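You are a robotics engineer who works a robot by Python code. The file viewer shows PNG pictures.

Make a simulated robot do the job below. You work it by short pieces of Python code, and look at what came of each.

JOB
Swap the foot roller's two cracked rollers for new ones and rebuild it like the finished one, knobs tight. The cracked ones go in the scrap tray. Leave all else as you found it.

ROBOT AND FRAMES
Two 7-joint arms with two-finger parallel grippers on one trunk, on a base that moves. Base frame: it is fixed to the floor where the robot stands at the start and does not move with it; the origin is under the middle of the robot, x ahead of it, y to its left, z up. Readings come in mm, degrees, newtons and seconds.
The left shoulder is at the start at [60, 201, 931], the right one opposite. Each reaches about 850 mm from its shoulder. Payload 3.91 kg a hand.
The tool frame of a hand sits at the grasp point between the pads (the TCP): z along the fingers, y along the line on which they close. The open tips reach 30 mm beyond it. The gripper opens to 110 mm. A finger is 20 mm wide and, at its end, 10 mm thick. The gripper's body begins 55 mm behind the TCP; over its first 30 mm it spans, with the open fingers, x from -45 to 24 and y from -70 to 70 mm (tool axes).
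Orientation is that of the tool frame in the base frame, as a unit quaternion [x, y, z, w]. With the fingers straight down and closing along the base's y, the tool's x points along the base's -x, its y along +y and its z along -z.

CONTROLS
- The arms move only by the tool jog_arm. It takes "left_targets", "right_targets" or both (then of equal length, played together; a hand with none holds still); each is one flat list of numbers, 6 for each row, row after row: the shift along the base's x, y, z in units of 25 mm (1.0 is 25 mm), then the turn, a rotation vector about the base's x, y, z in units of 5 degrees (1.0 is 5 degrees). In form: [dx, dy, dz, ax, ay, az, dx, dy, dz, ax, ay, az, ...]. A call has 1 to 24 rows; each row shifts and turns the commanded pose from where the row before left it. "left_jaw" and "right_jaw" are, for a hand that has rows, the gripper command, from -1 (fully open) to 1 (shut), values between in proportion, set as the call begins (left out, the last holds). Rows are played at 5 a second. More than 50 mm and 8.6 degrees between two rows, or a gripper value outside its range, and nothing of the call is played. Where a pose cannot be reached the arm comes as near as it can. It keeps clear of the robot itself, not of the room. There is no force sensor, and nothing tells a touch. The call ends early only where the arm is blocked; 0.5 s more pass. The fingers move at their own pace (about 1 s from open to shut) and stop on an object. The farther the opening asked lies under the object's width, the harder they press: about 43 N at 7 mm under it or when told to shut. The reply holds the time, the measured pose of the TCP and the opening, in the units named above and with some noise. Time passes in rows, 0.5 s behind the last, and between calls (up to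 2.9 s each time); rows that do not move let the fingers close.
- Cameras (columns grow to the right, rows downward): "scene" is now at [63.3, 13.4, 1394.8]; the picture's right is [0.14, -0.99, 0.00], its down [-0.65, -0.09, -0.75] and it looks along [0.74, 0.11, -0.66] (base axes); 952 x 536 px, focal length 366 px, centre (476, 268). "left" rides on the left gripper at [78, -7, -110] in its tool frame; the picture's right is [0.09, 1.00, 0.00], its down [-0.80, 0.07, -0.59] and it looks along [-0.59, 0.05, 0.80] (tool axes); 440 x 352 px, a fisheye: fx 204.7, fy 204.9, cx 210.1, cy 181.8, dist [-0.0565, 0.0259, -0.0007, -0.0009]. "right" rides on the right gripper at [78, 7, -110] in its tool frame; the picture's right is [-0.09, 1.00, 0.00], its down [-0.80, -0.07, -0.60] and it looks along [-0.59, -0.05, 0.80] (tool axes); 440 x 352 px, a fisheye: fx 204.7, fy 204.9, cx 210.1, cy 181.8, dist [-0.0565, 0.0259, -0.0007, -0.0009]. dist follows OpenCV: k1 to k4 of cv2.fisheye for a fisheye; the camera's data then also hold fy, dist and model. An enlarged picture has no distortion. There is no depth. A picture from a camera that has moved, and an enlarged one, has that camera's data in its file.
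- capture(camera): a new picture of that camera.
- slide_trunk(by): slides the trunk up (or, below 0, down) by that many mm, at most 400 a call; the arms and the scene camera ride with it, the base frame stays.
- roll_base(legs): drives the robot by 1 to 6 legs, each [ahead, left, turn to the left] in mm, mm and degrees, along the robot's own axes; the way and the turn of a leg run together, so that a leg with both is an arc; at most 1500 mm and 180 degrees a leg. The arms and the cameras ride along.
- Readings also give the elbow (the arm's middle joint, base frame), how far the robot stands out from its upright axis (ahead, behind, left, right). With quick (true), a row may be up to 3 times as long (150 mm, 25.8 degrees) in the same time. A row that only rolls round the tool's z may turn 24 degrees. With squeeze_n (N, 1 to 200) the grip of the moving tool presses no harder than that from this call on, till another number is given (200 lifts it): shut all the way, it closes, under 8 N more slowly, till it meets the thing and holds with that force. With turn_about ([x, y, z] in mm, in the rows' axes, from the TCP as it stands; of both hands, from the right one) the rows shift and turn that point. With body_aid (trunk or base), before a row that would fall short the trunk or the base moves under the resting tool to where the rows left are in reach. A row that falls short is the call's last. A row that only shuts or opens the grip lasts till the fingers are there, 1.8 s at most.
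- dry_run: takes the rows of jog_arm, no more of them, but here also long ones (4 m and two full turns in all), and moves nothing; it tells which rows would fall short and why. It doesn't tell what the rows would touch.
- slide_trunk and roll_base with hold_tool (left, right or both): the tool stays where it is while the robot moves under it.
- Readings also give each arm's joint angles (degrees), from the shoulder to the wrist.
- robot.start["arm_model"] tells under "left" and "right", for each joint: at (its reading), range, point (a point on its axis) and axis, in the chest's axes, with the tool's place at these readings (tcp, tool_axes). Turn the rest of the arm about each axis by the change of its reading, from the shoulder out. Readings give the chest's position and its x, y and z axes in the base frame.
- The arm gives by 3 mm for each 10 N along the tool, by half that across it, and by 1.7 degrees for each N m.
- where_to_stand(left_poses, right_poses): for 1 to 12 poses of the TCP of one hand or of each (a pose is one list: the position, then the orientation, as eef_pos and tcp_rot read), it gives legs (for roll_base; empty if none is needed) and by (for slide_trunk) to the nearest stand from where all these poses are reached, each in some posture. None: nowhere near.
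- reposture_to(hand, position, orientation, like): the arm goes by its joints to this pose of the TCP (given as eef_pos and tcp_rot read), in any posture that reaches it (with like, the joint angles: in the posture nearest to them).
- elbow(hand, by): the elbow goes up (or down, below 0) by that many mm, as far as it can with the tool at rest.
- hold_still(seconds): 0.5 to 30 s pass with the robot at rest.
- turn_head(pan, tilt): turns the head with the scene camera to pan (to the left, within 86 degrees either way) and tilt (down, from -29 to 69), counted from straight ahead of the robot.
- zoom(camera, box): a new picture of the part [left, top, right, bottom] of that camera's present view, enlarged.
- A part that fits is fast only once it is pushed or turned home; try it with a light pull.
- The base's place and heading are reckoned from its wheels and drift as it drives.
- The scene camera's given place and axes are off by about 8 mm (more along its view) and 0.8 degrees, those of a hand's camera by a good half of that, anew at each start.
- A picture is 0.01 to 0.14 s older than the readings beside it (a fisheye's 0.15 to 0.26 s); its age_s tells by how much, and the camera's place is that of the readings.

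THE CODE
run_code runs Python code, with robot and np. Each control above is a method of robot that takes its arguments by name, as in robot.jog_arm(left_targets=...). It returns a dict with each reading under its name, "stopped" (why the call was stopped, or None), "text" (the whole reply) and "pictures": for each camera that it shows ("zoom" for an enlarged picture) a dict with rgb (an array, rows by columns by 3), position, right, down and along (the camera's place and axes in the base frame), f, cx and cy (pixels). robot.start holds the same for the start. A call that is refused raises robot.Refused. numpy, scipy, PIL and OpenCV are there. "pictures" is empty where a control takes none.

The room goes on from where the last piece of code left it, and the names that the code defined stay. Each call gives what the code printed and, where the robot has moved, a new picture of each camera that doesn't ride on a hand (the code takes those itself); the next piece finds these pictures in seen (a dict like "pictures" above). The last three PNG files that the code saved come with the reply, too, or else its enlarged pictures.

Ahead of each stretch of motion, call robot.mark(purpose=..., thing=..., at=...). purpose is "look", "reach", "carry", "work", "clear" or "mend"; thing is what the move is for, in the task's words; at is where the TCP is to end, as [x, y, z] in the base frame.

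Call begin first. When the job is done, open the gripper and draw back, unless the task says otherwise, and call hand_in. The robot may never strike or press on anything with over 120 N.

Request:
begin()

```text
The code runs in /workdir/runs/start0.
t: 0.0
left_eef_pos: [433.9, 275.8, 1090.5]
left_tcp_rot: [0.0, 1.0, 0.001, -0.001]
left_finger_gap: 110.1
left_joint angles: [-8.2, 11.3, 0.5, 71.7, -20.2, 99.5, 5.7]
left_elbow: [126.3, 307.0, 1247.5]
right_eef_pos: [415.5, -161.3, 1134.6]
right_tcp_rot: [0.0, 1.0, 0.0, -0.001]
right_finger_gap: 110.1
right_joint angles: [-19.3, 15.1, 10.3, 67.0, -21.0, 107.2, 24.8]
right_elbow: [143.2, -287.6, 1246.7]
trunk travel left (down, up): [-375.0, 215.0]
robot x, y, heading: [3.4, -0.3, 0.1]
stands out: [479.0, 287.0, 372.0, 363.0]
chest position: [1.7, -0.0, 930.8]
chest axes: [[1.0, 0.0, -0.0015], [0.0, 1.0, -0.0002], [0.0015, 0.0002, 1.0]]
head pan, tilt: [8.2, 41.3]
at 0 s; pictures: scene
```

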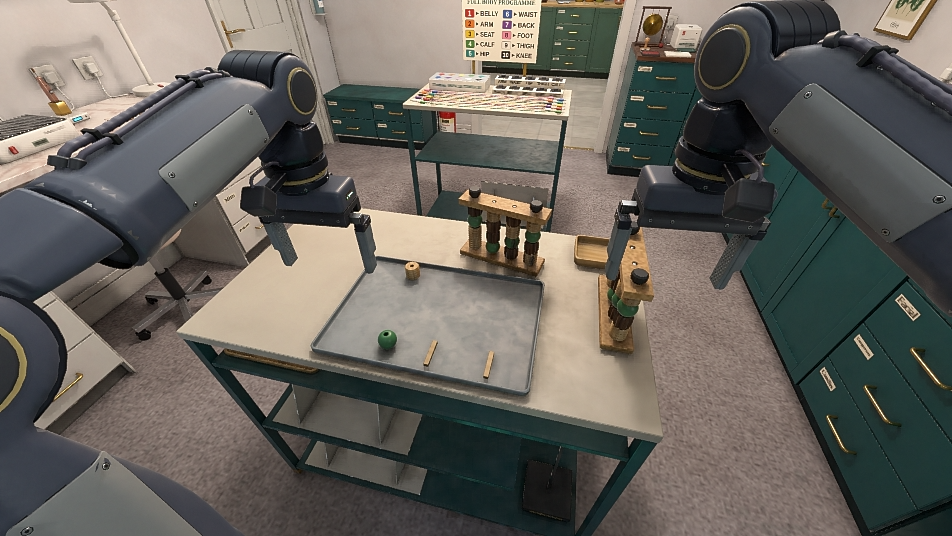

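```python
from PIL import Image
import json
print(robot.start.keys())
print({k:v for k,v in robot.start['pictures']['scene'].items() if k!='rgb'})
print(robot.start['arm_model'])
def sv(r,name,key='zoom'):
    p=r['pictures'][key]; Image.fromarray(p['rgb']).save(name); return p
z1=sv(robot.zoom(camera='scene',box=[430,165,590,285]),'z1.png')
z2=sv(robot.zoom(camera='scene',box=[550,215,710,365]),'z2.png')
z3=sv(robot.zoom(camera='scene',box=[300,240,560,400]),'z3.png')
print({k:v for k,v in z1.items() if k!='rgb'}, z1['rgb'].shape)
```

```text
dict_keys(['stopped', 'text', 't', 'left_eef_pos', 'left_tcp_rot', 'left_finger_gap', 'left_joint angles', 'left_elbow', 'right_eef_pos', 'right_tcp_rot', 'right_finger_gap', 'right_joint angles', 'right_elbow', 'trunk travel left (down, up)', 'robot x, y, heading', 'stands out', 'chest position', 'chest axes', 'head pan, tilt', 'pictures', 'arm_model'])
{'position': array([  63.3,   13.4, 1394.8]), 'right': array([ 0.1426, -0.9898,  0.    ]), 'down': array([-0.6538, -0.0942, -0.7508]), 'along': array([ 0.7431,  0.107 , -0.6605]), 'f': 365.9, 'cx': 476.0, 'cy': 268.0, 'age_s': 0.035}
{'left': {'at': [-8.15, 11.32, 0.45, 71.71, -20.2, 99.46, 5.68], 'range': [[-129.0, 129.0], [-84.0, 118.0], [-147.0, 147.0], [2.0, 152.0], [-164.0, 164.0], [-115.0, 115.0], [-172.0, 172.0]], 'point': [[58.8, 146.0, -150.8], [58.6, 201.2, 0.4], [78.1, 232.6, 94.8], [123.8, 305.9, 315.0], [221.7, 296.2, 331.6], [429.9, 275.5, 366.9], [430.1, 275.5, 296.9]], 'axis': [[-0.0014, 0.3427, 0.9395], [0.1423, 0.93, -0.339], [-0.1929, -0.3099, -0.931], [0.15, 0.9284, -0.3401], [-0.9813, 0.0976, -0.1663], [0.0989, 0.9951, 0.0004], [-0.002, -0.0002, 1.0]], 'slides': [False, False, False, False, False, False, False], 'tcp': [430.3, 275.5, 161.9], 'tool_axes': [[-1.0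, -0.0001, -0.002], [-0.0001, 1.0, 0.0002], [0.002, 0.0002, -1.0]]}, 'right': {'at': [-19.27, 15.09, 10.34, 67.01, -21.03, 107.23, 24.83], 'range': [[-129.0, 129.0], [-84.0, 118.0], [-147.0, 147.0], [2.0, 152.0], [-164.0, 164.0], [-115.0, 115.0], [-172.0, 172.0]], 'point': [[58.8, -146.4, -150.9], [58.6, -201.6, 0.3], [83.3, -227.0, 95.3], [141.1, -286.3, 316.9], [227.6, -246.3, 346.7], [411.5, -161.4, 409.9], [411.6, -161.3, 339.9]], 'axis': [[0.0014, 0.3431, -0.9393], [-0.3305, 0.8867, 0.3234], [0.2443, -0.2506, 0.9368], [-0.4887, 0.8025, 0.3422], [0.8664, 0.4005, 0.2982], [-0.4195, 0.9078, -0.0005], [0.0021, 0.0005, -1.0]], 'slides': [False, False, False, False, False, False, False], 'tcp': [411.9, -161.3, 204.9], 'tool_axes': [[-1.0, 0.0005, -0.0021], [0.0005, 1.0, 0.0005], [0.0021, 0.0005, -1.0]]}}
{'position': array([  63.3,   13.4, 1394.8]), 'right': array([ 0.1426, -0.9898,  0.    ]), 'down': array([-0.6538, -0.0942, -0.7508]), 'along': array([ 0.7431,  0.107 , -0.6605]), 'f': 1634.3, 'cx': 324.1, 'cy': 460.1, 'age_s': 0.035} (536, 952, 3)
at 0 s; pictures: z1.png, z2.png, z3.png
```

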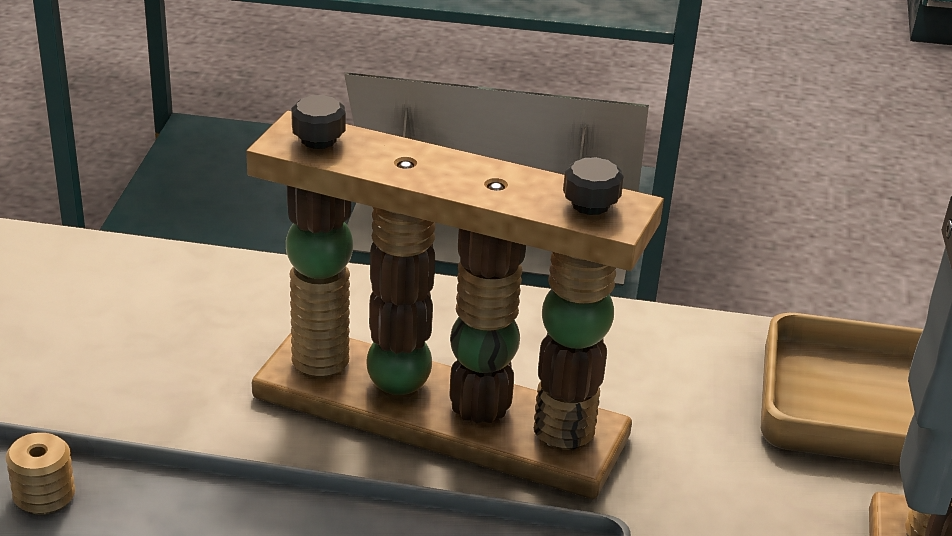

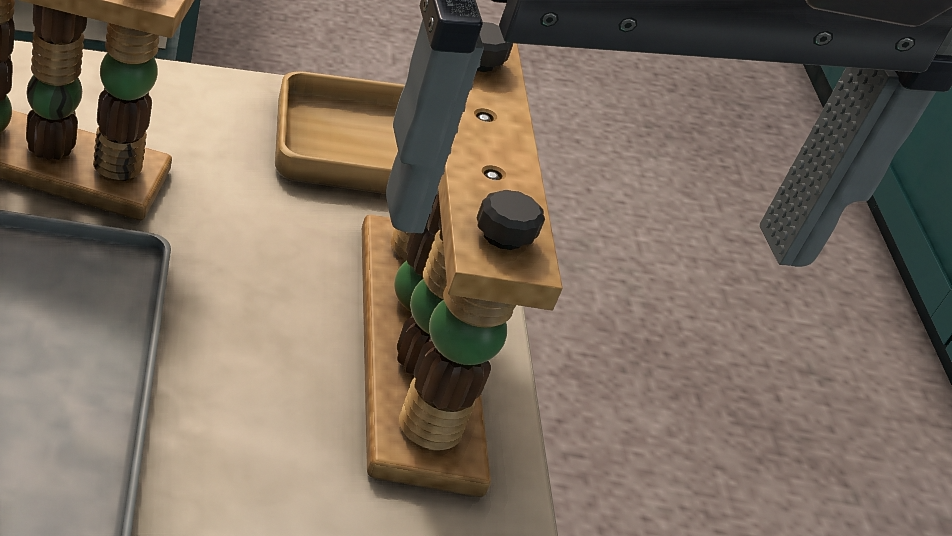

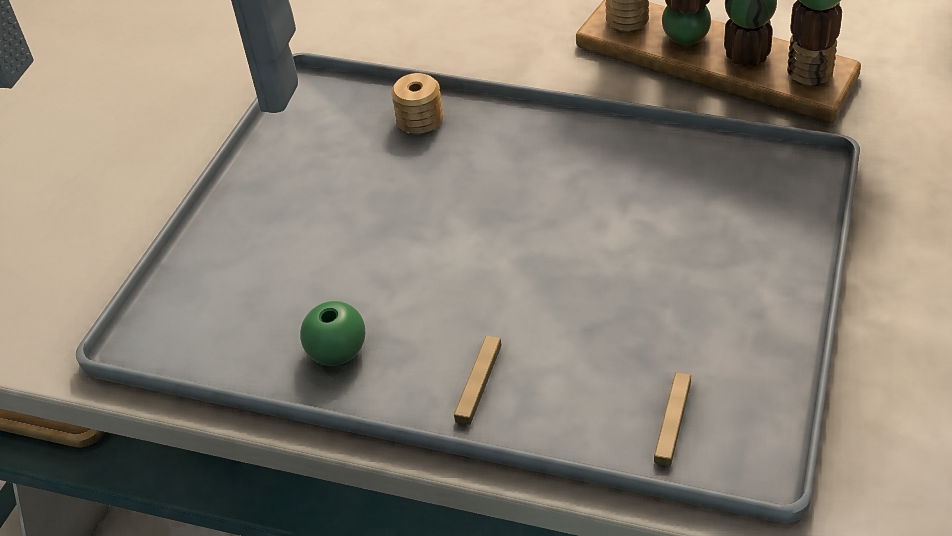

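```python
z4=sv(robot.zoom(camera='scene',box=[455,175,565,280]),'z1.png')
z5=sv(robot.zoom(camera='scene',box=[380,0,600,125]),'z2.png')
z6=sv(robot.zoom(camera='scene',box=[160,190,680,530]),'z3.png')
```

```text
at 0 s; pictures: z1.png, z2.png, z3.png
```

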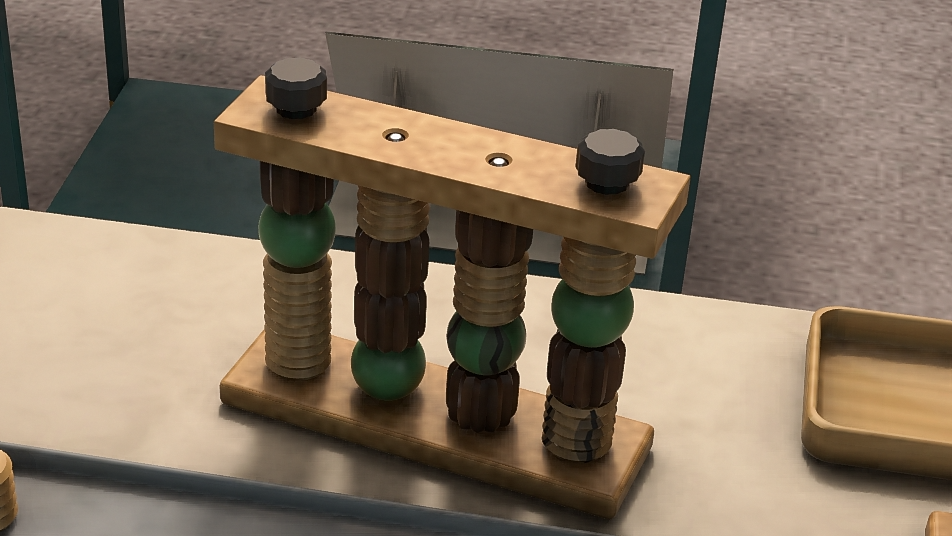

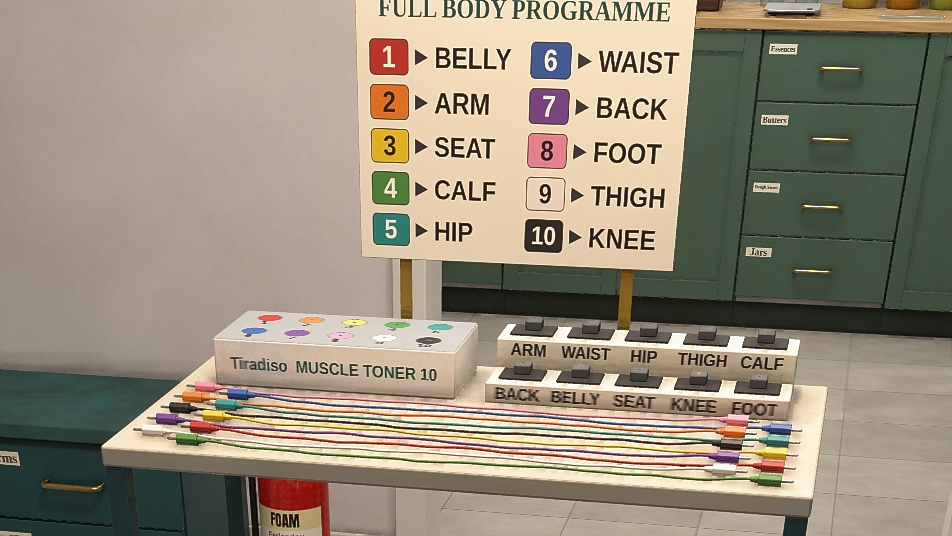

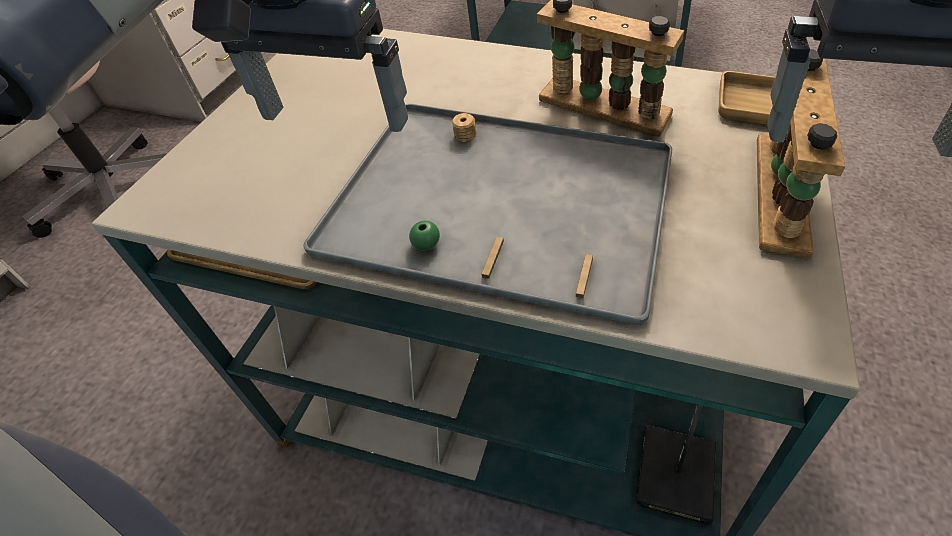

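```python
import cv2
S0=robot.capture(camera='scene')['pictures']['scene']
L0=robot.capture(camera='left')['pictures']['left']
R0=robot.capture(camera='right')['pictures']['right']
for p in (L0,R0): print({k:v for k,v in p.items() if k!='rgb'})
Image.fromarray(L0['rgb']).resize((880,704),Image.LANCZOS).save('z1.png')
Image.fromarray(R0['rgb']).resize((880,704),Image.LANCZOS).save('z2.png')
```

```text
{'position': array([ 357.3,  269.6, 1200.7]), 'right': array([-8.840e-02,  9.961e-01, -9.000e-04]), 'down': array([0.8027, 0.0718, 0.592 ]), 'along': array([ 0.5897,  0.0516, -0.8059]), 'f': 204.7, 'cx': 210.1, 'cy': 181.8, 'fy': 204.9, 'dist': array([-0.0565,  0.0259, -0.0007, -0.0009]), 'model': 'fisheye', 'age_s': 0.184}
{'position': array([ 336.3, -152.6, 1244.1]), 'right': array([8.840e-02, 9.961e-01, 6.000e-04]), 'down': array([ 0.8025, -0.0716,  0.5923]), 'along': array([ 0.5901, -0.0519, -0.8057]), 'f': 204.7, 'cx': 210.1, 'cy': 181.8, 'fy': 204.9, 'dist': array([-0.0565,  0.0259, -0.0007, -0.0009]), 'model': 'fisheye', 'age_s': 0.208}
at 0 s; pictures: z1.png, z2.png
```

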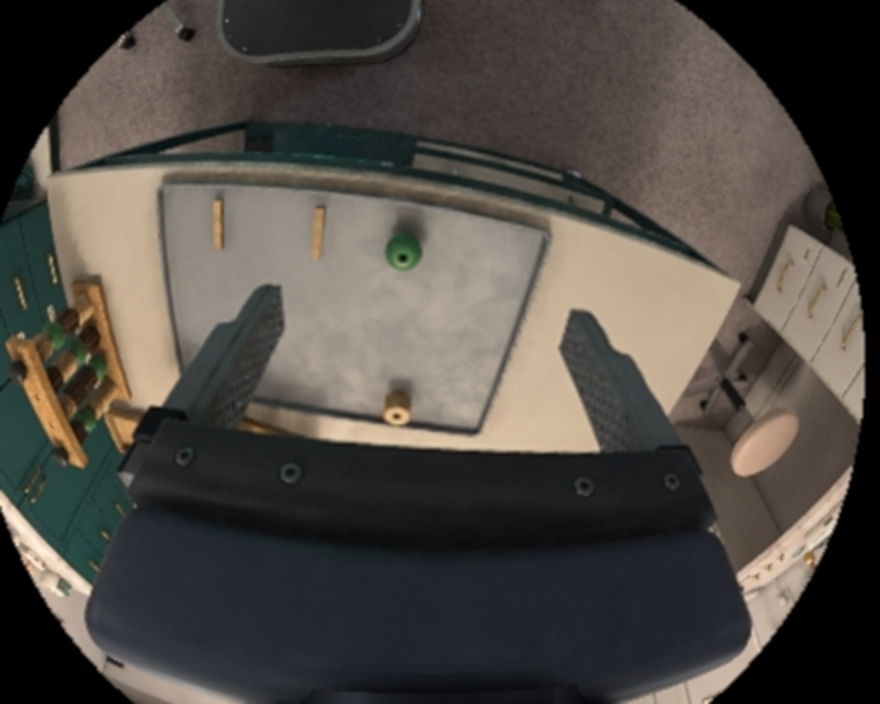

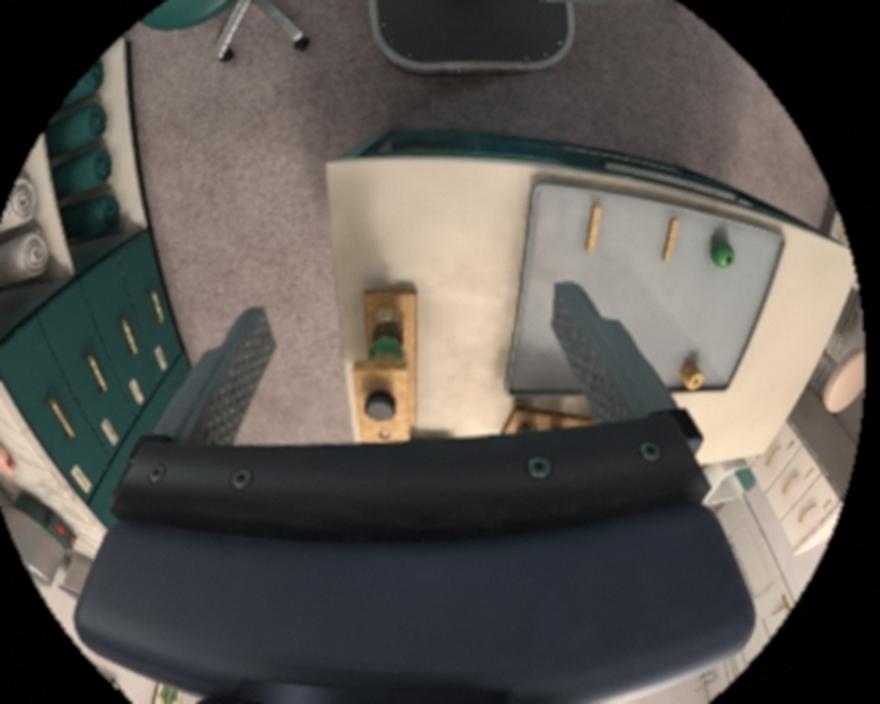

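```python
zl=sv(robot.zoom(camera='left',box=[0,130,85,245]),'z1.png')
print({k:v for k,v in zl.items() if k!='rgb'},zl['rgb'].shape)
zr=sv(robot.zoom(camera='right',box=[160,130,230,225]),'z2.png')
zl2=sv(robot.zoom(camera='left',box=[75,80,285,225]),'z3.png')
```

```text
{'position': array([ 357.3,  269.6, 1200.7]), 'right': array([-8.840e-02,  9.961e-01, -9.000e-04]), 'down': array([0.8027, 0.0718, 0.592 ]), 'along': array([ 0.5897,  0.0516, -0.8059]), 'f': 364.5, 'cx': 701.3, 'cy': 198.8, 'age_s': 0.184} (440, 440, 3)
at 0 s; pictures: z1.png, z2.png, z3.png
```

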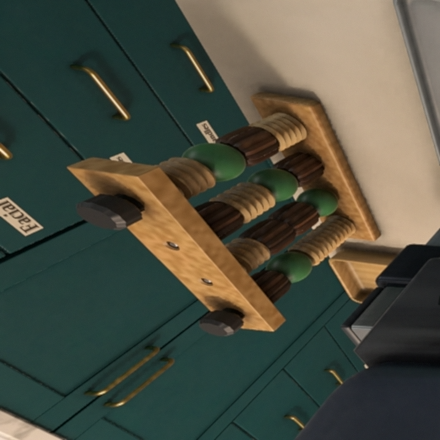

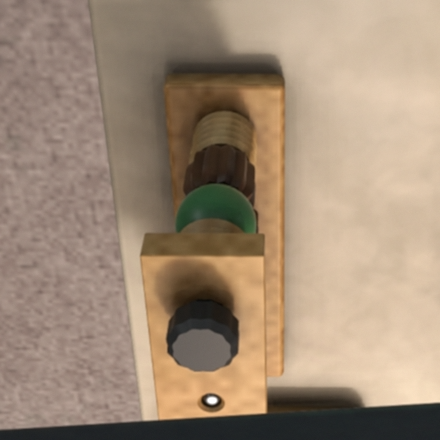

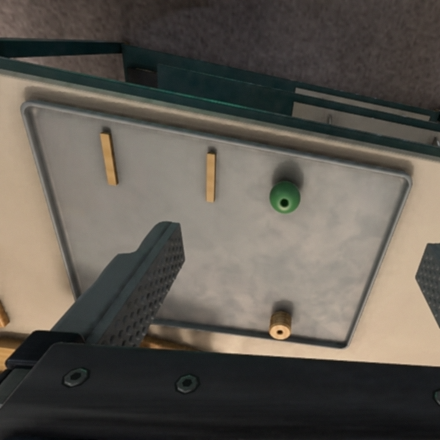

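```python
from scipy.spatial.transform import Rotation as Rot
from scipy.optimize import least_squares
from PIL import ImageDraw
np.set_printoptions(precision=2,suppress=True,linewidth=150)
def axes(p): return np.array([p['right'],p['down'],p['along']],float)
def ray(p,u,v):
    if p.get('model')=='fisheye':
        K=np.array([[p['f'],0,p['cx']],[0,p['fy'],p['cy']],[0,0,1]])
        x,y=cv2.fisheye.undistortPoints(np.array([[[u,v]]],float),K,np.array(p['dist'])).ravel()
    else: x,y=(u-p['cx'])/p['f'],(v-p['cy'])/p['f']
    d=axes(p).T@np.array([x,y,1.]); return np.array(p['position'],float),d/np.linalg.norm(d)
def proj(p,X):
    X=np.atleast_2d(X); c=(X-p['position'])@axes(p).T
    if p.get('model')=='fisheye':
        r=np.hypot(c[:,0],c[:,1]); th=np.arctan2(r,c[:,2]); k=p['dist']
        td=th*(1+k[0]*th**2+k[1]*th**4+k[2]*th**6+k[3]*th**8)
        return np.c_[p['cx']+p['f']*td*c[:,0]/r,p['cy']+p['fy']*td*c[:,1]/r]
    return np.c_[p['cx']+p['f']*c[:,0]/c[:,2],p['cy']+p['f']*c[:,1]/c[:,2]]
def onz(p,u,v,z):
    o,d=ray(p,u,v); return o+d*(z-o[2])/d[2]
def tri(obs):
    A=np.zeros((3,3));b=np.zeros(3);rs=[ray(*o) for o in obs]
    for o,d in rs:
        M=np.eye(3)-np.outer(d,d);A+=M;b+=M@o
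    X=np.linalg.solve(A,b)
    return X,np.array([np.linalg.norm(np.cross(X-o,d)) for o,d in rs])
print('green hole',tri([(z3,330,315),(zl2,284,202.5)]))
print('ribbed hole',tri([(z3,415.5,87),(zl2,280,332)]))
print('strip L near top',tri([(z3,463,416),(zl2,211,153)]))
print('strip R near top',tri([(z3,663,457),(zl2,105,134)]))
print('fin knob top',tri([(z2,511,211),(zr,202,349),(zl,103,213)]))
print('fin rod2',tri([(z2,493,174),(zr,211.5,400),(zl,172,246)]))
print('fin base near left corner top',tri([(z2,368,462),(zr,284,85)]))
print('table near right',tri([(S0,662,436),(R0,328/2,163/2),(L0,48/2,176/2)]))
print('table near left',tri([(S0,177,331),(L0,739/2,284/2)]))
```

```text
green hole (array([519.71, 266.98, 783.63]), array([3.38, 3.38]))
ribbed hole (array([744.8 , 274.53, 785.47]), array([7.93, 7.93]))
strip L near top (array([470.65, 171.11, 765.96]), array([2.99, 2.99]))
strip R near top (array([457.16,  48.47, 772.86]), array([4.11, 4.11]))
fin knob top (array([ 590.37, -211.11,  959.89]), array([8.62, 6.05, 2.89]))
fin rod2 (array([ 643.66, -216.31,  940.63]), array([9.02, 4.06, 5.04]))
fin base near left corner top (array([ 579.19, -179.62,  753.32]), array([1.96, 1.96]))
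table near right (array([ 388.4 , -264.16,  765.15]), array([2.7 , 0.74, 2.09]))
table near left (array([492.54, 771.17, 741.41]), array([8.92, 8.92]))
at 0 s; pictures: none, as the robot has not moved
```

```python
def toolT(r,h):
    return np.array(r[h+'_eef_pos'],float),Rot.from_quat(r[h+'_tcp_rot']).as_matrix()
st=robot.start
def overlay(p,pts,scale=1,col=(255,0,0),img=None,r=2):
    im=img if img is not None else Image.fromarray(p['rgb']).resize((int(p['rgb'].shape[1]*scale),int(p['rgb'].shape[0]*scale)),Image.BICUBIC)
    d=ImageDraw.Draw(im)
    if len(pts):
      for u,v in proj(p,np.array(pts)):
        u=(u+.5)*scale-.5;v=(v+.5)*scale-.5
        d.ellipse([u-r,v-r,u+r,v+r],outline=col)
    return im
def tips(r,h):
    P,R=toolT(r,h); g=r[h+'_finger_gap']/2
    return [P+R@np.array([x,s*(g+t),30]) for s in(-1,1) for x in(-10,10) for t in (0,10)]
za=robot.zoom(camera='scene',box=[240,180,400,280])['pictures']['zoom']
zb=robot.zoom(camera='scene',box=[590,190,780,300])['pictures']['zoom']
overlay(za,tips(st,'left')).save('z1.png'); overlay(zb,tips(st,'right')).save('z2.png')
zc=robot.zoom(camera='right',box=[90,130,160,200])['pictures']['zoom']
zd=robot.zoom(camera='right',box=[260,125,330,195])['pictures']['zoom']
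ze=robot.zoom(camera='left',box=[90,125,160,195])['pictures']['zoom']
zf=robot.zoom(camera='left',box=[260,130,330,200])['pictures']['zoom']
def grid(ims,n):
    w,h=ims[0].size; G=Image.new('RGB',(w*n,h*((len(ims)+n-1)//n)))
    for i,im in enumerate(ims): G.paste(im,((i%n)*w,(i//n)*h))
    return G
grid([overlay(zc,tips(st,'right')),overlay(zd,tips(st,'right')),overlay(ze,tips(st,'left')),overlay(zf,tips(st,'left'))],2).save('z3.png')
```

```text
at 0 s; pictures: z1.png, z2.png, z3.png
```

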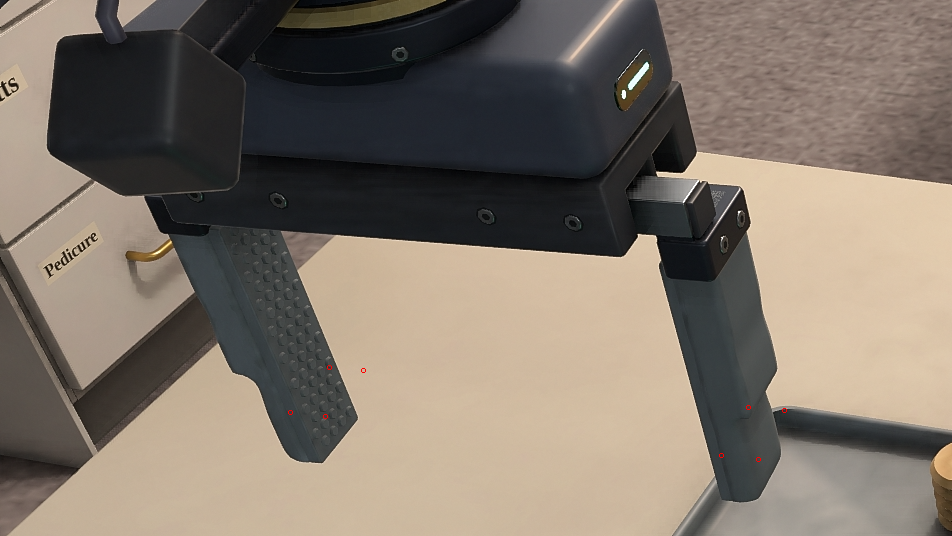

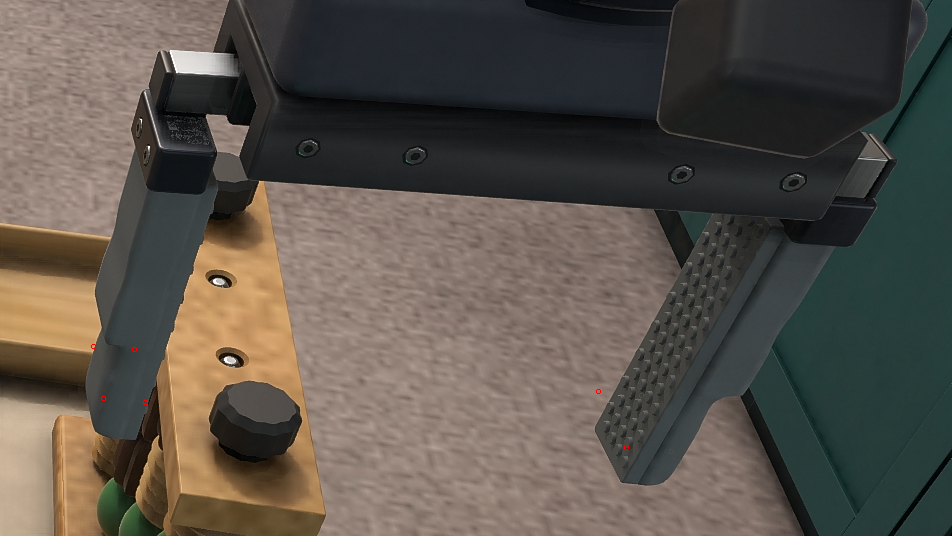

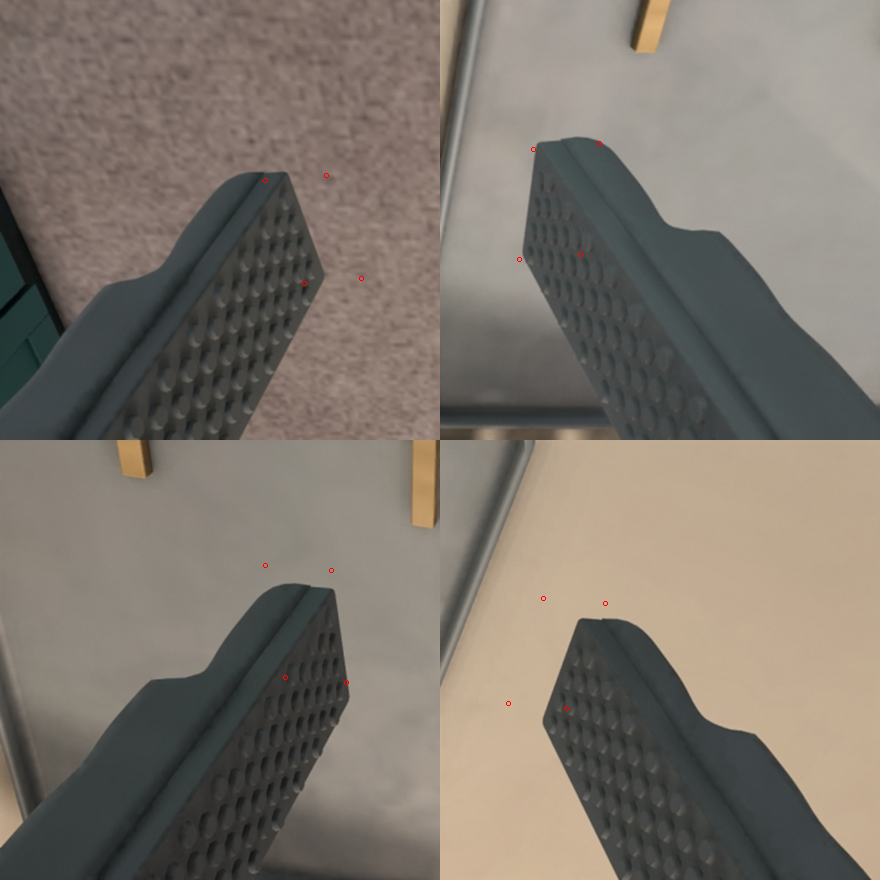

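```python
for i in range(4):
    r=robot.capture(camera='right'); p=r['pictures']['right']
    print(list(r.keys()) if i==0 else '',p['position'],np.round(p['along'],4).tolist(),r.get('right_eef_pos'),r.get('right_tcp_rot'))
print(r['text'])
for h,p in (('left',L0),('right',R0)):
    P,R=toolT(st,h); print(h,R.T@(p['position']-P), np.round(axes(p)@R,4).tolist())
zg=robot.zoom(camera='right',box=[60,200,140,270])['pictures']['zoom']
zh=robot.zoom(camera='right',box=[255,195,340,265])['pictures']['zoom']
zi=robot.zoom(camera='left',box=[75,195,160,265])['pictures']['zoom']
zj=robot.zoom(camera='left',box=[275,205,350,275])['pictures']['zoom']
grid([overlay(z,[]) for z in (zg,zh,zi,zj)],2).save('z1.png')
```

```text
['stopped', 'text', 'taken', 'pictures'] [ 336.3 -152.6 1244.1] [0.5901, -0.0519, -0.8057] None None
 [ 336.3 -152.6 1244.1] [0.5901, -0.0519, -0.8057] None None
 [ 336.3 -152.6 1244.1] [0.5901, -0.0519, -0.8057] None None
 [ 336.3 -152.6 1244.1] [0.5901, -0.0519, -0.8057] None None
taken
left [  76.82   -5.98 -110.06] [[0.0884, 0.9961, 0.0031], [-0.8015, 0.073, -0.5935], [-0.5913, 0.05, 0.8048]]
right [  79.42    8.7  -109.34] [[-0.0884, 0.9961, -0.0008], [-0.8013, -0.0716, -0.5939], [-0.5917, -0.0519, 0.8045]]
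at 0 s; pictures: z1.png
```

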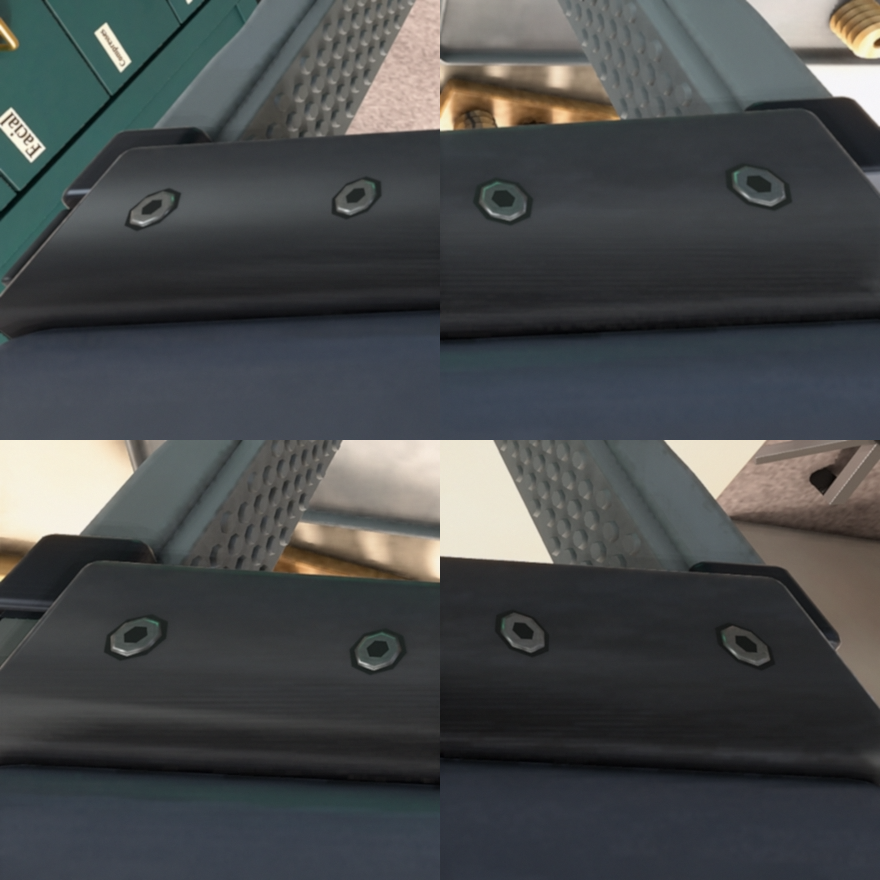

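```python
def Z(cam,box): return robot.zoom(camera=cam,box=[float(b) for b in box])['pictures']['zoom']
r1=Z('right',[280,90,380,150]); r2=Z('right',[310,160,380,215]); r3=Z('right',[150,60,280,130]); r4=Z('right',[240,170,310,225])
l1=Z('left',[70,80,175,140]); l2=Z('left',[170,100,290,225]); l3=Z('left',[10,70,90,150]); l4=Z('left',[320,110,390,170])
grid([overlay(z,[]) for z in (r1,r2,r3,r4)],2).save('z1.png')
grid([overlay(z,[]) for z in (l1,l2,l3,l4)],2).save('z2.png')
s1=Z('scene',[360,310,510,395]); overlay(s1,[]).save('z3.png')
```

```text
at 0 s; pictures: z1.png, z2.png, z3.png
```

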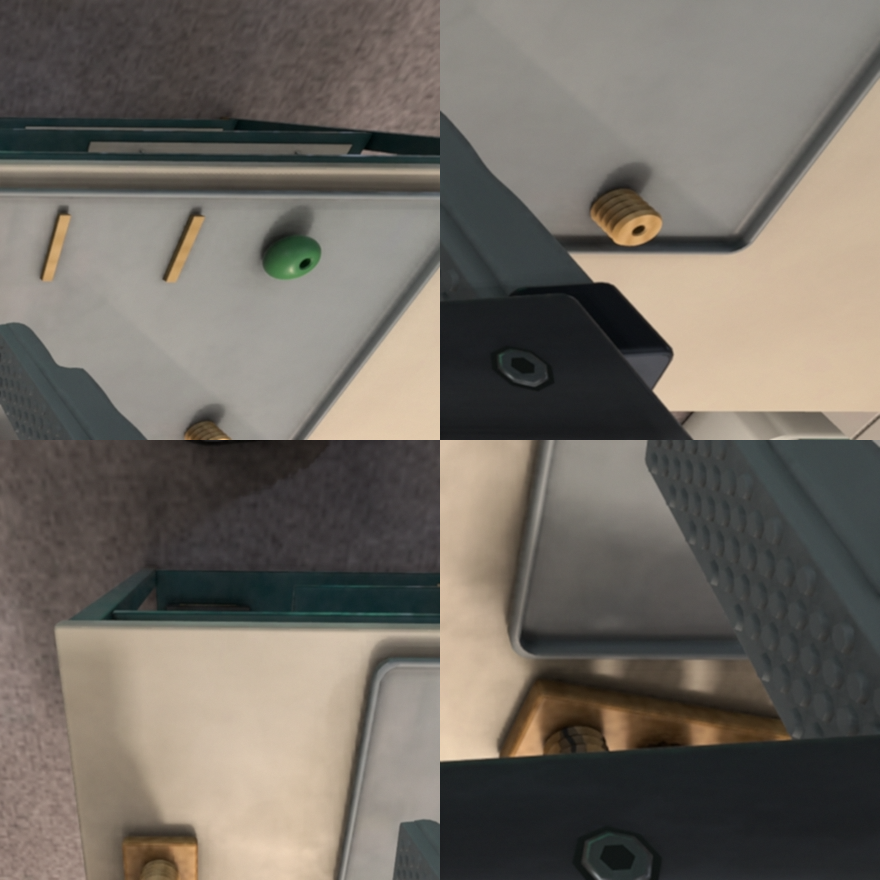

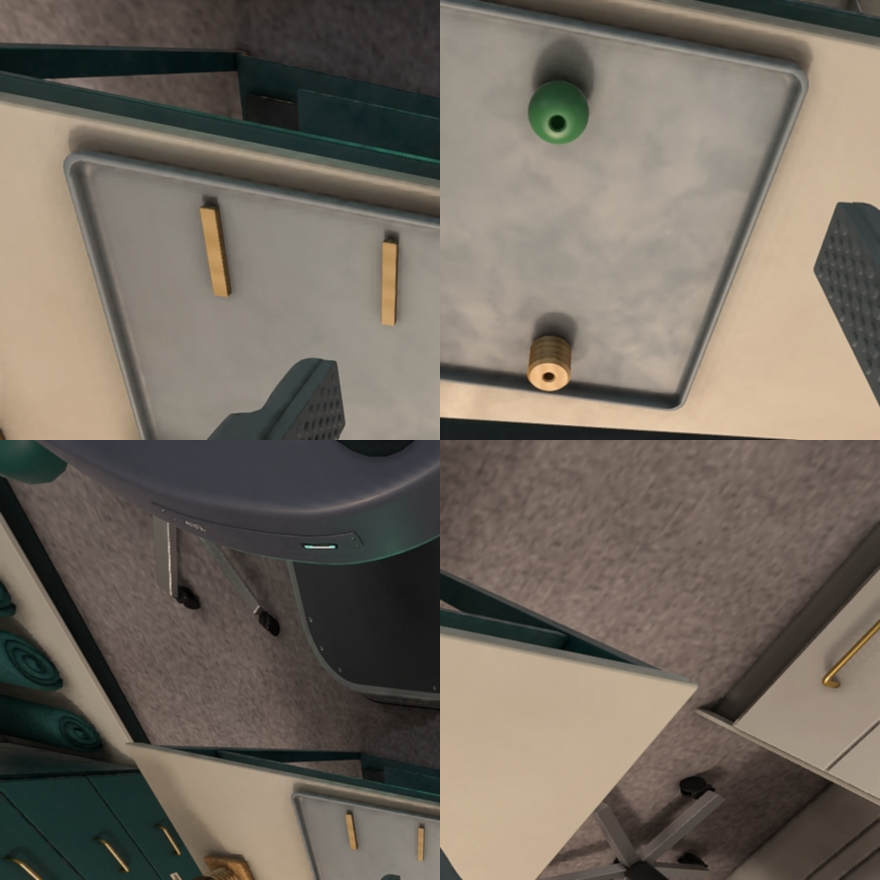

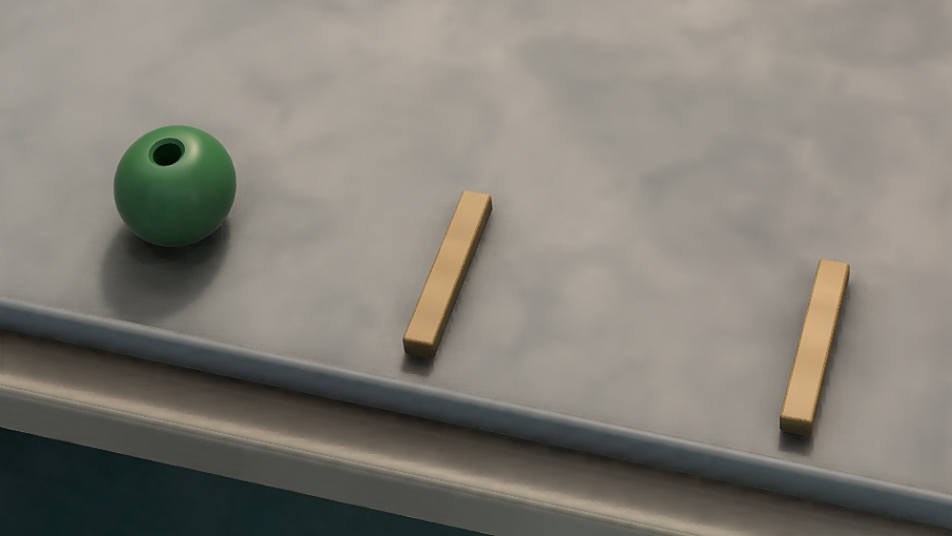

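```python
s2=Z('scene',[610,400,690,460]); s3=Z('scene',[150,300,230,360])
# nominal hand camera mounts
def mount(h):
    s=1 if h=='left' else -1
    A=np.array([[0.0884*s,0.9961,0.0],[-0.8013,0.0711*s,-0.594],[-0.5917,0.0525*s,0.8044]])
    U,_,Vt=np.linalg.svd(A); return np.array([78.,-7.*s,-110.]),U@Vt
def tool_from_cam(p,h):
    t,A=mount(h); R=axes(p).T@A
    U,_,Vt=np.linalg.svd(R); R=U@Vt
    return p['position']-R@t,R
print(tool_from_cam(L0,'left'),tool_from_cam(R0,'right'))
CAL={'scene':np.zeros(6),'left':np.zeros(6),'right':np.zeros(6)}
def corr(p,cam,c=None):
    c=CAL[cam] if c is None else c
    A=axes(p); q=dict(p); q['position']=p['position']+A.T@c[:3]
    A2=(A.T@Rot.from_rotvec(np.radians(c[3:])).as_matrix()).T
    q['right'],q['down'],q['along']=A2; return q
OBS=[] # cam, pic, name, u, v, sigma px
def add(cam,p,d,s=1.0):
    pp={k:v for k,v in p.items() if k!='rgb'}
    for n,(u,v) in d.items(): OBS.append((cam,pp,n,u,v,s))
add('scene',s1,{'ghole':(167.5,152),'gball':(175,186),'sLn':(419,342),'sLf':(478,192),'sRn':(796,417),'sRf':(835,261)},1.5)
add('scene',z3,{'rhole':(415.5,87)},1)
add('right',r1,{'ghole':(305.5,263.5),'gball':(292,257.5),'sLn':(198,216),'sLf':(169.5,281),'sRn':(64.5,215),'sRf':(46,280)},1)
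add('right',r2,{'rhole':(199.5,230)},1)
add('left',l1,{'sLn':(390.5,242),'sLf':(388,324.5),'sRn':(208.5,208),'sRf':(222,295.5)},1)
add('left',l2,{'ghole':(117.5,123.5),'gball':(118.5,112),'rhole':(108.5,377)},1)
add('scene',z2,{'fknob':(511,211),'frod2':(493,174),'frod3':(484.5,116),'fbNL':(368,462),'fbarNR':(561,289),'fbarNL':(455,274)},1.5)
add('right',zr,{'fknob':(202,350),'frod2':(211.5,401),'fbNL':(284,85),'fbarNR':(141,255),'fbarNL':(265,255)},1.5)
add('left',zl,{'fknob':(102,213),'frod2':(172,246),'frod3':(207,281),'fbarNR':(67,167),'fbarNL':(139,176)},1.5)
add('right',r3,{'tNR':(56,188)},1.5); add('left',l4,{'tNL':(257,248)},1.5); add('left',l3,{'tNR':(127,304)},2)
add('scene',z1,{'wbNR':(598,478)},3); add('right',r4,{'wbNR':(100,254)},3)
TOBS=[]
def addt(cam,p,h,pose,d,s):
    pp={k:v for k,v in p.items() if k!='rgb'}
    for n,(u,v) in d.items(): TOBS.append((cam,pp,h,pose,n,u,v,s))
addt('scene',za,'left','L0',{'pn':(322,462),'pf':(357,418),'mn':(724,499),'s2':(279,200),'s3':(486,216),'s4':(573,223)},2)
addt('scene',zb,'right','R0',{'pn':(136,438),'mn':(621,481),'mf':(595,430),'s1':(308,148),'s2':(415,155),'s3':(681,174),'s4':(793,182)},2)
addt('right',zc,'right','R0',{'mn':(287,173),'mf':(325,274)},2); addt('right',zd,'right','R0',{'pn':(98,143),'pf':(82,253)},2)
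addt('left',ze,'left','L0',{'mn':(333,149),'mf':(349,258)},2); addt('left',zf,'left','L0',{'pn':(141,179),'pf':(103,281)},2)
addt('right',zg,'right','R0',{'s4':(152,208),'s3':(357,197)},2); addt('right',zh,'right','R0',{'s2':(64,201),'s1':(319,186)},2)
addt('left',zi,'left','L0',{'s4':(136,197),'s3':(379,211)},2); addt('left',zj,'left','L0',{'s2':(82,193),'s1':(305,205)},2)
grid([overlay(s2,[]),overlay(s3,[])],1).save('z1.png')
```

```text
(array([ 435.03,  276.48, 1090.5 ]), array([[-1., -0., -0.],
       [-0.,  1., -0.],
       [ 0., -0., -1.]])) (array([ 414.08, -159.52, 1133.94]), array([[-1.,  0., -0.],
       [ 0.,  1.,  0.],
       [ 0.,  0., -1.]]))
at 0 s; pictures: z1.png
```

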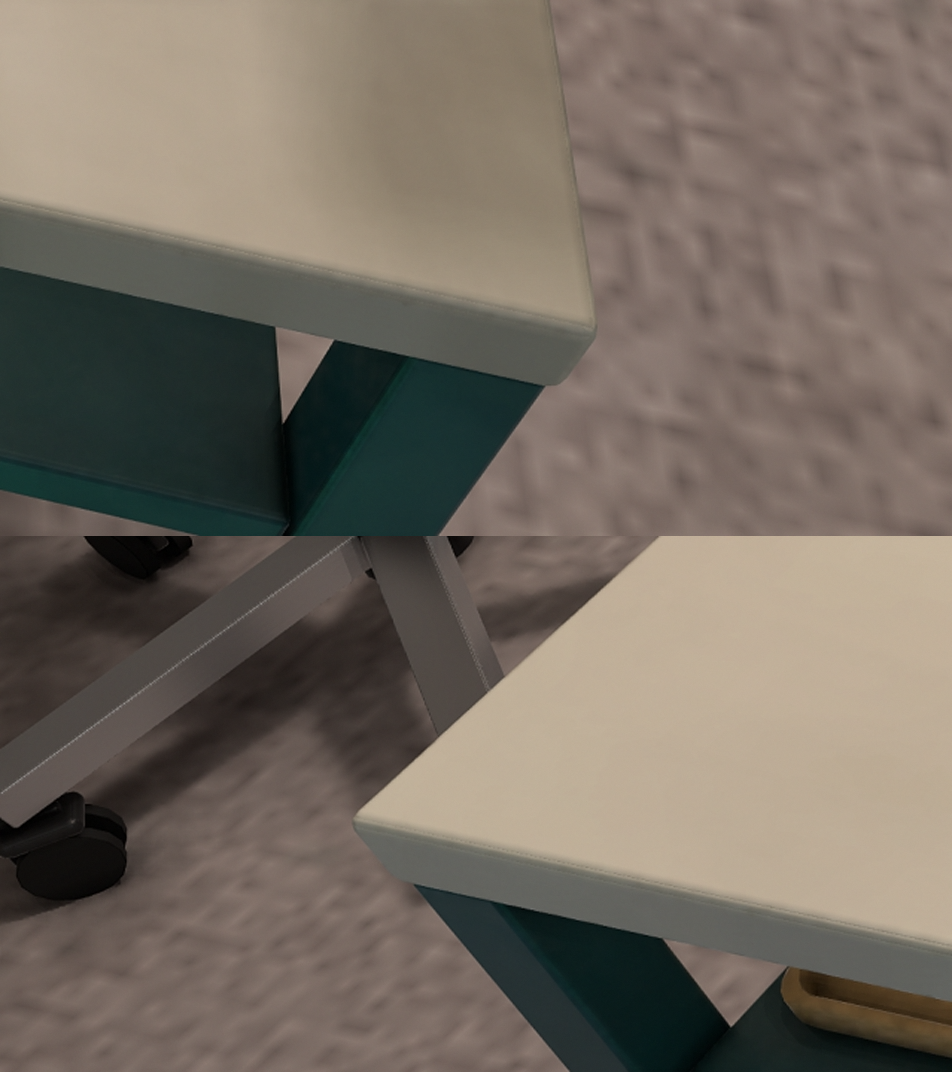

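```python
add('scene',s2,{'tNR':(594,329)},2); add('scene',s3,{'tNL':(355,284)},2)
POSE={'L0':tool_from_cam(L0,'left'),'R0':tool_from_cam(R0,'right')}
def tpt(n,g):
    # g: w, ygap, ztip, sx, sy1, sy2, sz
    if n[0] in 'pm': return np.array([g[0]*(1 if n[1]=='n' else -1),g[1]*(1 if n[0]=='p' else -1),g[2]])
    return np.array([g[3],{'s1':g[4],'s2':g[5],'s3':-g[5],'s4':-g[4]}[n],g[6]])
names=sorted({o[2] for o in OBS})
X0={n:tri([(o[1],o[3],o[4]) for o in OBS if o[2]==n])[0] for n in names}
g0=np.array([9.5,55,30,24,50,28,-62.])
def unpack(x):
    c={'scene':x[0:6],'left':x[6:12],'right':x[12:18]}; g=x[18:25]
    return c,g,{n:x[25+3*i:28+3*i] for i,n in enumerate(names)}
def res(x,verbose=False):
    c,g,X=unpack(x); out=[]
    for cam,p,n,u,v,s in OBS:
        e=(proj(corr(p,cam,c[cam]),X[n])[0]-(u,v)); out+=list(e/s)
        if verbose: print(cam,n,e)
    for cam,p,h,ps,n,u,v,s in TOBS:
        P,R=POSE[ps]; e=proj(corr(p,cam,c[cam]),P+R@tpt(n,g))[0]-(u,v); out+=list(e/s)
        if verbose: print(cam,h,n,e)
    out+=list(c['scene']/[5,5,8,.6,.6,.6]); out+=list(c['left']/[3,3,5,.35,.35,.35]); out+=list(c['right']/[3,3,5,.35,.35,.35])
    out+=list((g-g0)/[1,.7,.7,3,10,10,10])
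    out+=[(X['tNR'][2]-X['tNL'][2])/1.0]+[(X[k][2]-X['sLn'][2])/.5 for k in('sLf','sRn','sRf')]+[(X['fbarNR'][2]-X['fbarNL'][2])/.5]+list((X['ghole']-X['gball'])[:2]/.7)
    return np.array(out)
x0=np.r_[np.zeros(18),g0,np.concatenate([X0[n] for n in names])]
sol=least_squares(res,x0); res(sol.x,True)
c,g,X=unpack(sol.x); cov=np.linalg.inv(sol.jac.T@sol.jac); sd=np.sqrt(np.diag(cov))
print(c,g,sd[:25],2*sol.cost,len(sol.fun)-len(x0))
for i,n in enumerate(names): print(n,X[n],sd[25+3*i:28+3*i])
```

```text
scene ghole [-0.29 -0.2 ]
scene gball [-0.13 -0.63]
scene sLn [-0.46  0.73]
scene sLf [0.03 0.79]
scene sRn [-0.22  1.38]
scene sRf [-0.24  0.26]
scene rhole [-0.57 -0.42]
right ghole [ 0.14 -0.08]
right gball [-0.68 -0.31]
right sLn [0.39 0.45]
right sLf [0.16 0.95]
right sRn [0.41 0.83]
right sRf [0.31 0.95]
right rhole [-0.32 -0.44]
left sLn [-0.68  0.49]
left sLf [ 0.06 -0.06]
left sRn [-0.37  0.66]
left sRf [-0.35 -0.33]
left ghole [-0.17 -0.57]
left gball [0.14 0.2 ]
left rhole [-0.33  0.1 ]
scene fknob [ 1.55 -2.5 ]
scene frod2 [-0.23 -0.87]
scene frod3 [ 0.03 -0.31]
scene fbNL [0.85 0.83]
scene fbarNR [ 0.3  -0.62]
scene fbarNL [-0.86 -1.25]
right fknob [ 0.51 -3.26]
right frod2 [-0.25  0.15]
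right fbNL [0.97 0.71]
right fbarNR [-0.18 -0.02]
right fbarNL [-0.51 -0.11]
left fknob [0.62 2.5 ]
left frod2 [ 0.09 -1.74]
left frod3 [ 0.04 -0.54]
left fbarNR [ 0.82 -1.5 ]
left fbarNL [-0.53 -1.14]
right tNR [-1.01  0.39]
left tNL [0.67 0.37]
left tNR [-0.56 -0.43]
scene wbNR [0.42 1.41]
right wbNR [0.61 1.28]
scene tNR [-0.55  0.1 ]
scene tNL [0.39 0.28]
scene left pn [0.88 0.27]
scene left pf [1.28 0.31]
scene left mn [-1.65 -1.54]
scene left s2 [0.46 0.34]
scene left s3 [ 0.52 -0.58]
scene left s4 [ 0.43 -1.25]
scene right pn [-0.76  1.97]
scene right mn [0.65 0.5 ]
scene right mf [-0.74 -1.51]
scene right s1 [-0.02  0.83]
scene right s2 [0.3 1.1]
scene right s3 [0.02 0.11]
scene right s4 [ 0.03 -0.3 ]
right right mn [-0.12 -0.33]
right right mf [-0.19  1.1 ]
right right pn [ 0.12 -1.33]
right right pf [ 2.02 -1.77]
left left mn [0.4  1.68]
left left mf [-0.33  0.2 ]
left left pn [-1.39  0.33]
left left pf [-0.03 -0.3 ]
right right s4 [1.05 1.75]
right right s3 [-0.66  0.77]
right right s2 [-1.38 -0.36]
right right s1 [ 0.16 -0.48]
left left s4 [ 0.33 -0.23]
left left s3 [-0.48 -0.2 ]
left left s2 [ 0.57 -0.83]
left left s1 [0.88 0.1 ]
{'scene': array([ 0.02, -4.77,  0.09,  0.69,  0.04,  0.52]), 'left': array([-1.3 , -3.24,  6.08, -0.27, -0.42, -0.05]), 'right': array([ 3.81, -1.4 ,  7.28,  0.06,  0.15,  0.11])} [  9.41  55.68  29.72  23.42  45.78  25.08 -63.9 ] [0.8  1.68 0.6  0.2  0.08 0.05 0.18 0.65 0.71 0.2  0.08 0.06 0.17 0.63 0.7  0.19 0.07 0.06 0.12 0.17 0.67 0.43 0.18 0.12 0.76] 53.65145045573952 105
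fbNL [ 562.89 -170.43  789.37] [2.6  0.91 3.85]
fbarNL [ 558.8  -178.09  946.28] [1.1  0.59 1.35]
fbarNR [ 554.19 -227.62  946.42] [1.11 0.66 1.36]
fknob [ 588.48 -206.17  965.67] [1.22 0.68 1.46]
frod2 [ 639.69 -211.12  946.62] [1.5  0.79 1.67]
frod3 [ 692.22 -216.4   945.96] [2.05 1.31 1.96]
gball [509.43 261.82 801.37] [1.15 0.58 1.47]
ghole [509.9  261.71 817.8 ] [1.12 0.57 1.42]
rhole [722.96 267.01 818.36] [1.78 0.91 1.98]
sLf [528.01 166.46 790.02] [1.24 0.53 1.29]
sLn [468.84 172.04 789.95] [1.1  0.49 1.23]
sRf [516.35  47.3  789.87] [1.23 0.48 1.28]
sRn [457.64  52.98 790.01] [1.12 0.43 1.25]
tNL [488.2  737.11 775.32] [1.6  2.47 1.98]
tNR [ 390.53 -257.64  775.33] [1.39 0.82 1.84]
wbNR [763.88 -40.53 796.36] [7.01 1.38 6.74]
at 0 s; pictures: none, as the robot has not moved
```

```python
CAL.update({k:np.array(v) for k,v in c.items()})
W=dict(X)
cz4=corr(z4,'scene'); cz3=corr(z3,'scene'); cz2=corr(z2,'scene'); cz1=corr(z1,'scene')
zt=946.4
for n,(u,v,z) in dict(h2=(395.5,134.5,zt),h3=(499,160,zt),k1=(296,69,966),k4=(610,142,966),bNL=(215,120,zt),bFL=(262,76,zt),bNR=(659,230,zt),bFR=(690,175,zt),
   baseNL=(220,385,790),baseNR=(615,498,790),baseFR=(654,428,790),baseNLb=(221,404,775.3),baseNRb=(613,518,775.3)).items():
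    W[n]=onz(cz4,u,v,z); print(n,W[n])
def zat(p,u,v,xy):
    o,d=ray(p,u,v); t=np.dot(np.array(xy[:2])-o[:2],d[:2])/np.dot(d[:2],d[:2]); return o+t*d
print('bar bottom',zat(cz4,216,148,W['bNL']),zat(cz4,654,257,W['bNR']))
e=W['h2']-W['h3']; print('pitch',np.linalg.norm(e),np.degrees(np.arctan2(e[1],e[0])), np.linalg.norm(W['k1']-W['k4']))
e=W['bNL']-W['bNR']; print('bar',np.linalg.norm(e),np.degrees(np.arctan2(e[1],e[0])),np.linalg.norm(W['bNR']-W['bFR']))
e=W['baseNL']-W['baseNR']; print('base',np.linalg.norm(e),np.degrees(np.arctan2(e[1],e[0])),np.linalg.norm(W['baseNR']-W['baseFR']))
rods=[W['h2']+(W['h2']-W['h3']),W['h2'],W['h3'],W['h3']-(W['h2']-W['h3'])]
for i,(u,v,w) in enumerate([(297,230,77),(388,363,75),(486,338,80),(593,308,82)]):
    P=zat(cz4,u,v,rods[i]); print('ball',i+1,P,rods[i], w/cz4['f']*np.dot(P-cz4['position'],cz4['along']))
cs1=corr(s1,'scene'); print('new ball dia',122/cs1['f']*np.dot(W['gball']-cs1['position'],cs1['along']), 'hole',29/cs1['f']*np.dot(W['ghole']-cs1['position'],cs1['along']),36/cs1['f']*np.dot(W['ghole']-cs1['position'],cs1['along']))
for n,(u,v) in dict(NL=(76,357),FL=(297,53),FR=(860,138),NR=(806,512)).items(): print('tray',n,onz(cz3,u,v,790))
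for n,(u,v) in dict(FL=(281,72),NL=(276,157)).items(): print('scrap',n,onz(cz2,u,v,800))
cS=corr(S0,'scene'); print('table far',onz(cS,375,211,775),onz(cS,570,234,775))
cL=corr(L0,'left');cR=corr(R0,'right')
print('base front', [onz(cR,235,36,z) for z in (100,200,300)],[onz(cL,150,33,z) for z in (100,200,300)])
b1=Z('right',[170,0,300,50]); b2=Z('left',[95,0,225,50]); s4=Z('scene',[560,215,660,285])
grid([overlay(b1,[]),overlay(b2,[])],2).save('z1.png'); overlay(s4,[]).save('z2.png')
```

```text
h2 [837.06  78.39 946.4 ]
h3 [820.21  28.76 946.4 ]
k1 [858.16 128.53 966.  ]
k4 [809.14 -20.23 966.  ]
bNL [839.7  165.15 946.4 ]
bFL [884.92 149.43 946.4 ]
bNR [770.46 -43.92 946.4 ]
bFR [818.05 -58.24 946.4 ]
baseNL [834.61 167.44 790.  ]
baseNR [770.3  -40.75 790.  ]
baseFR [827.71 -60.04 790.  ]
baseNLb [836.9  167.81 775.3 ]
baseNRb [772.   -41.24 775.3 ]
bar bottom [839.69 165.23 931.09] [770.5  -43.4  932.18]
pitch 52.41988424015299 71.2462842239887 156.6268818765287
bar 220.24510629187216 71.67529023415432 49.70237790558595
base 217.89735802434447 72.83385835259381 60.5646657327881
ball 1 [853.89 128.19 878.05] [853.91 128.03 946.4 ] 38.85886018514973
ball 2 [837.03  78.77 811.4 ] [837.06  78.39 946.4 ] 38.871064458435264
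ball 3 [820.2   28.89 844.5 ] [820.21  28.76 946.4 ] 39.768190262972034
ball 4 [803.35 -20.97 879.23] [803.35 -20.88 946.4 ] 38.97808252838811
new ball dia 39.560491718769214 hole 9.273451364782161 11.51187065972958
tray NL [479.44 416.69 790.  ]
tray FL [783.18 383.58 790.  ]
tray FR [740.47 -58.97 790.  ]
tray NR [433.82 -28.44 790.  ]
scrap FL [ 931.87 -143.92  800.  ]
scrap NL [ 824.49 -133.22  800.  ]
table far [1021.47  475.99  775.  ] [ 971.84 -135.17  775.  ]
base front [array([239.2 ,  -4.58, 100.  ]), array([248.04, -17.28, 200.  ]), array([256.89, -29.99, 300.  ])] [array([244.61, -60.32, 100.  ]), array([255.01, -30.27, 200.  ]), array([265.41,  -0.22, 300.  ])]
at 0 s; pictures: z1.png, z2.png
```

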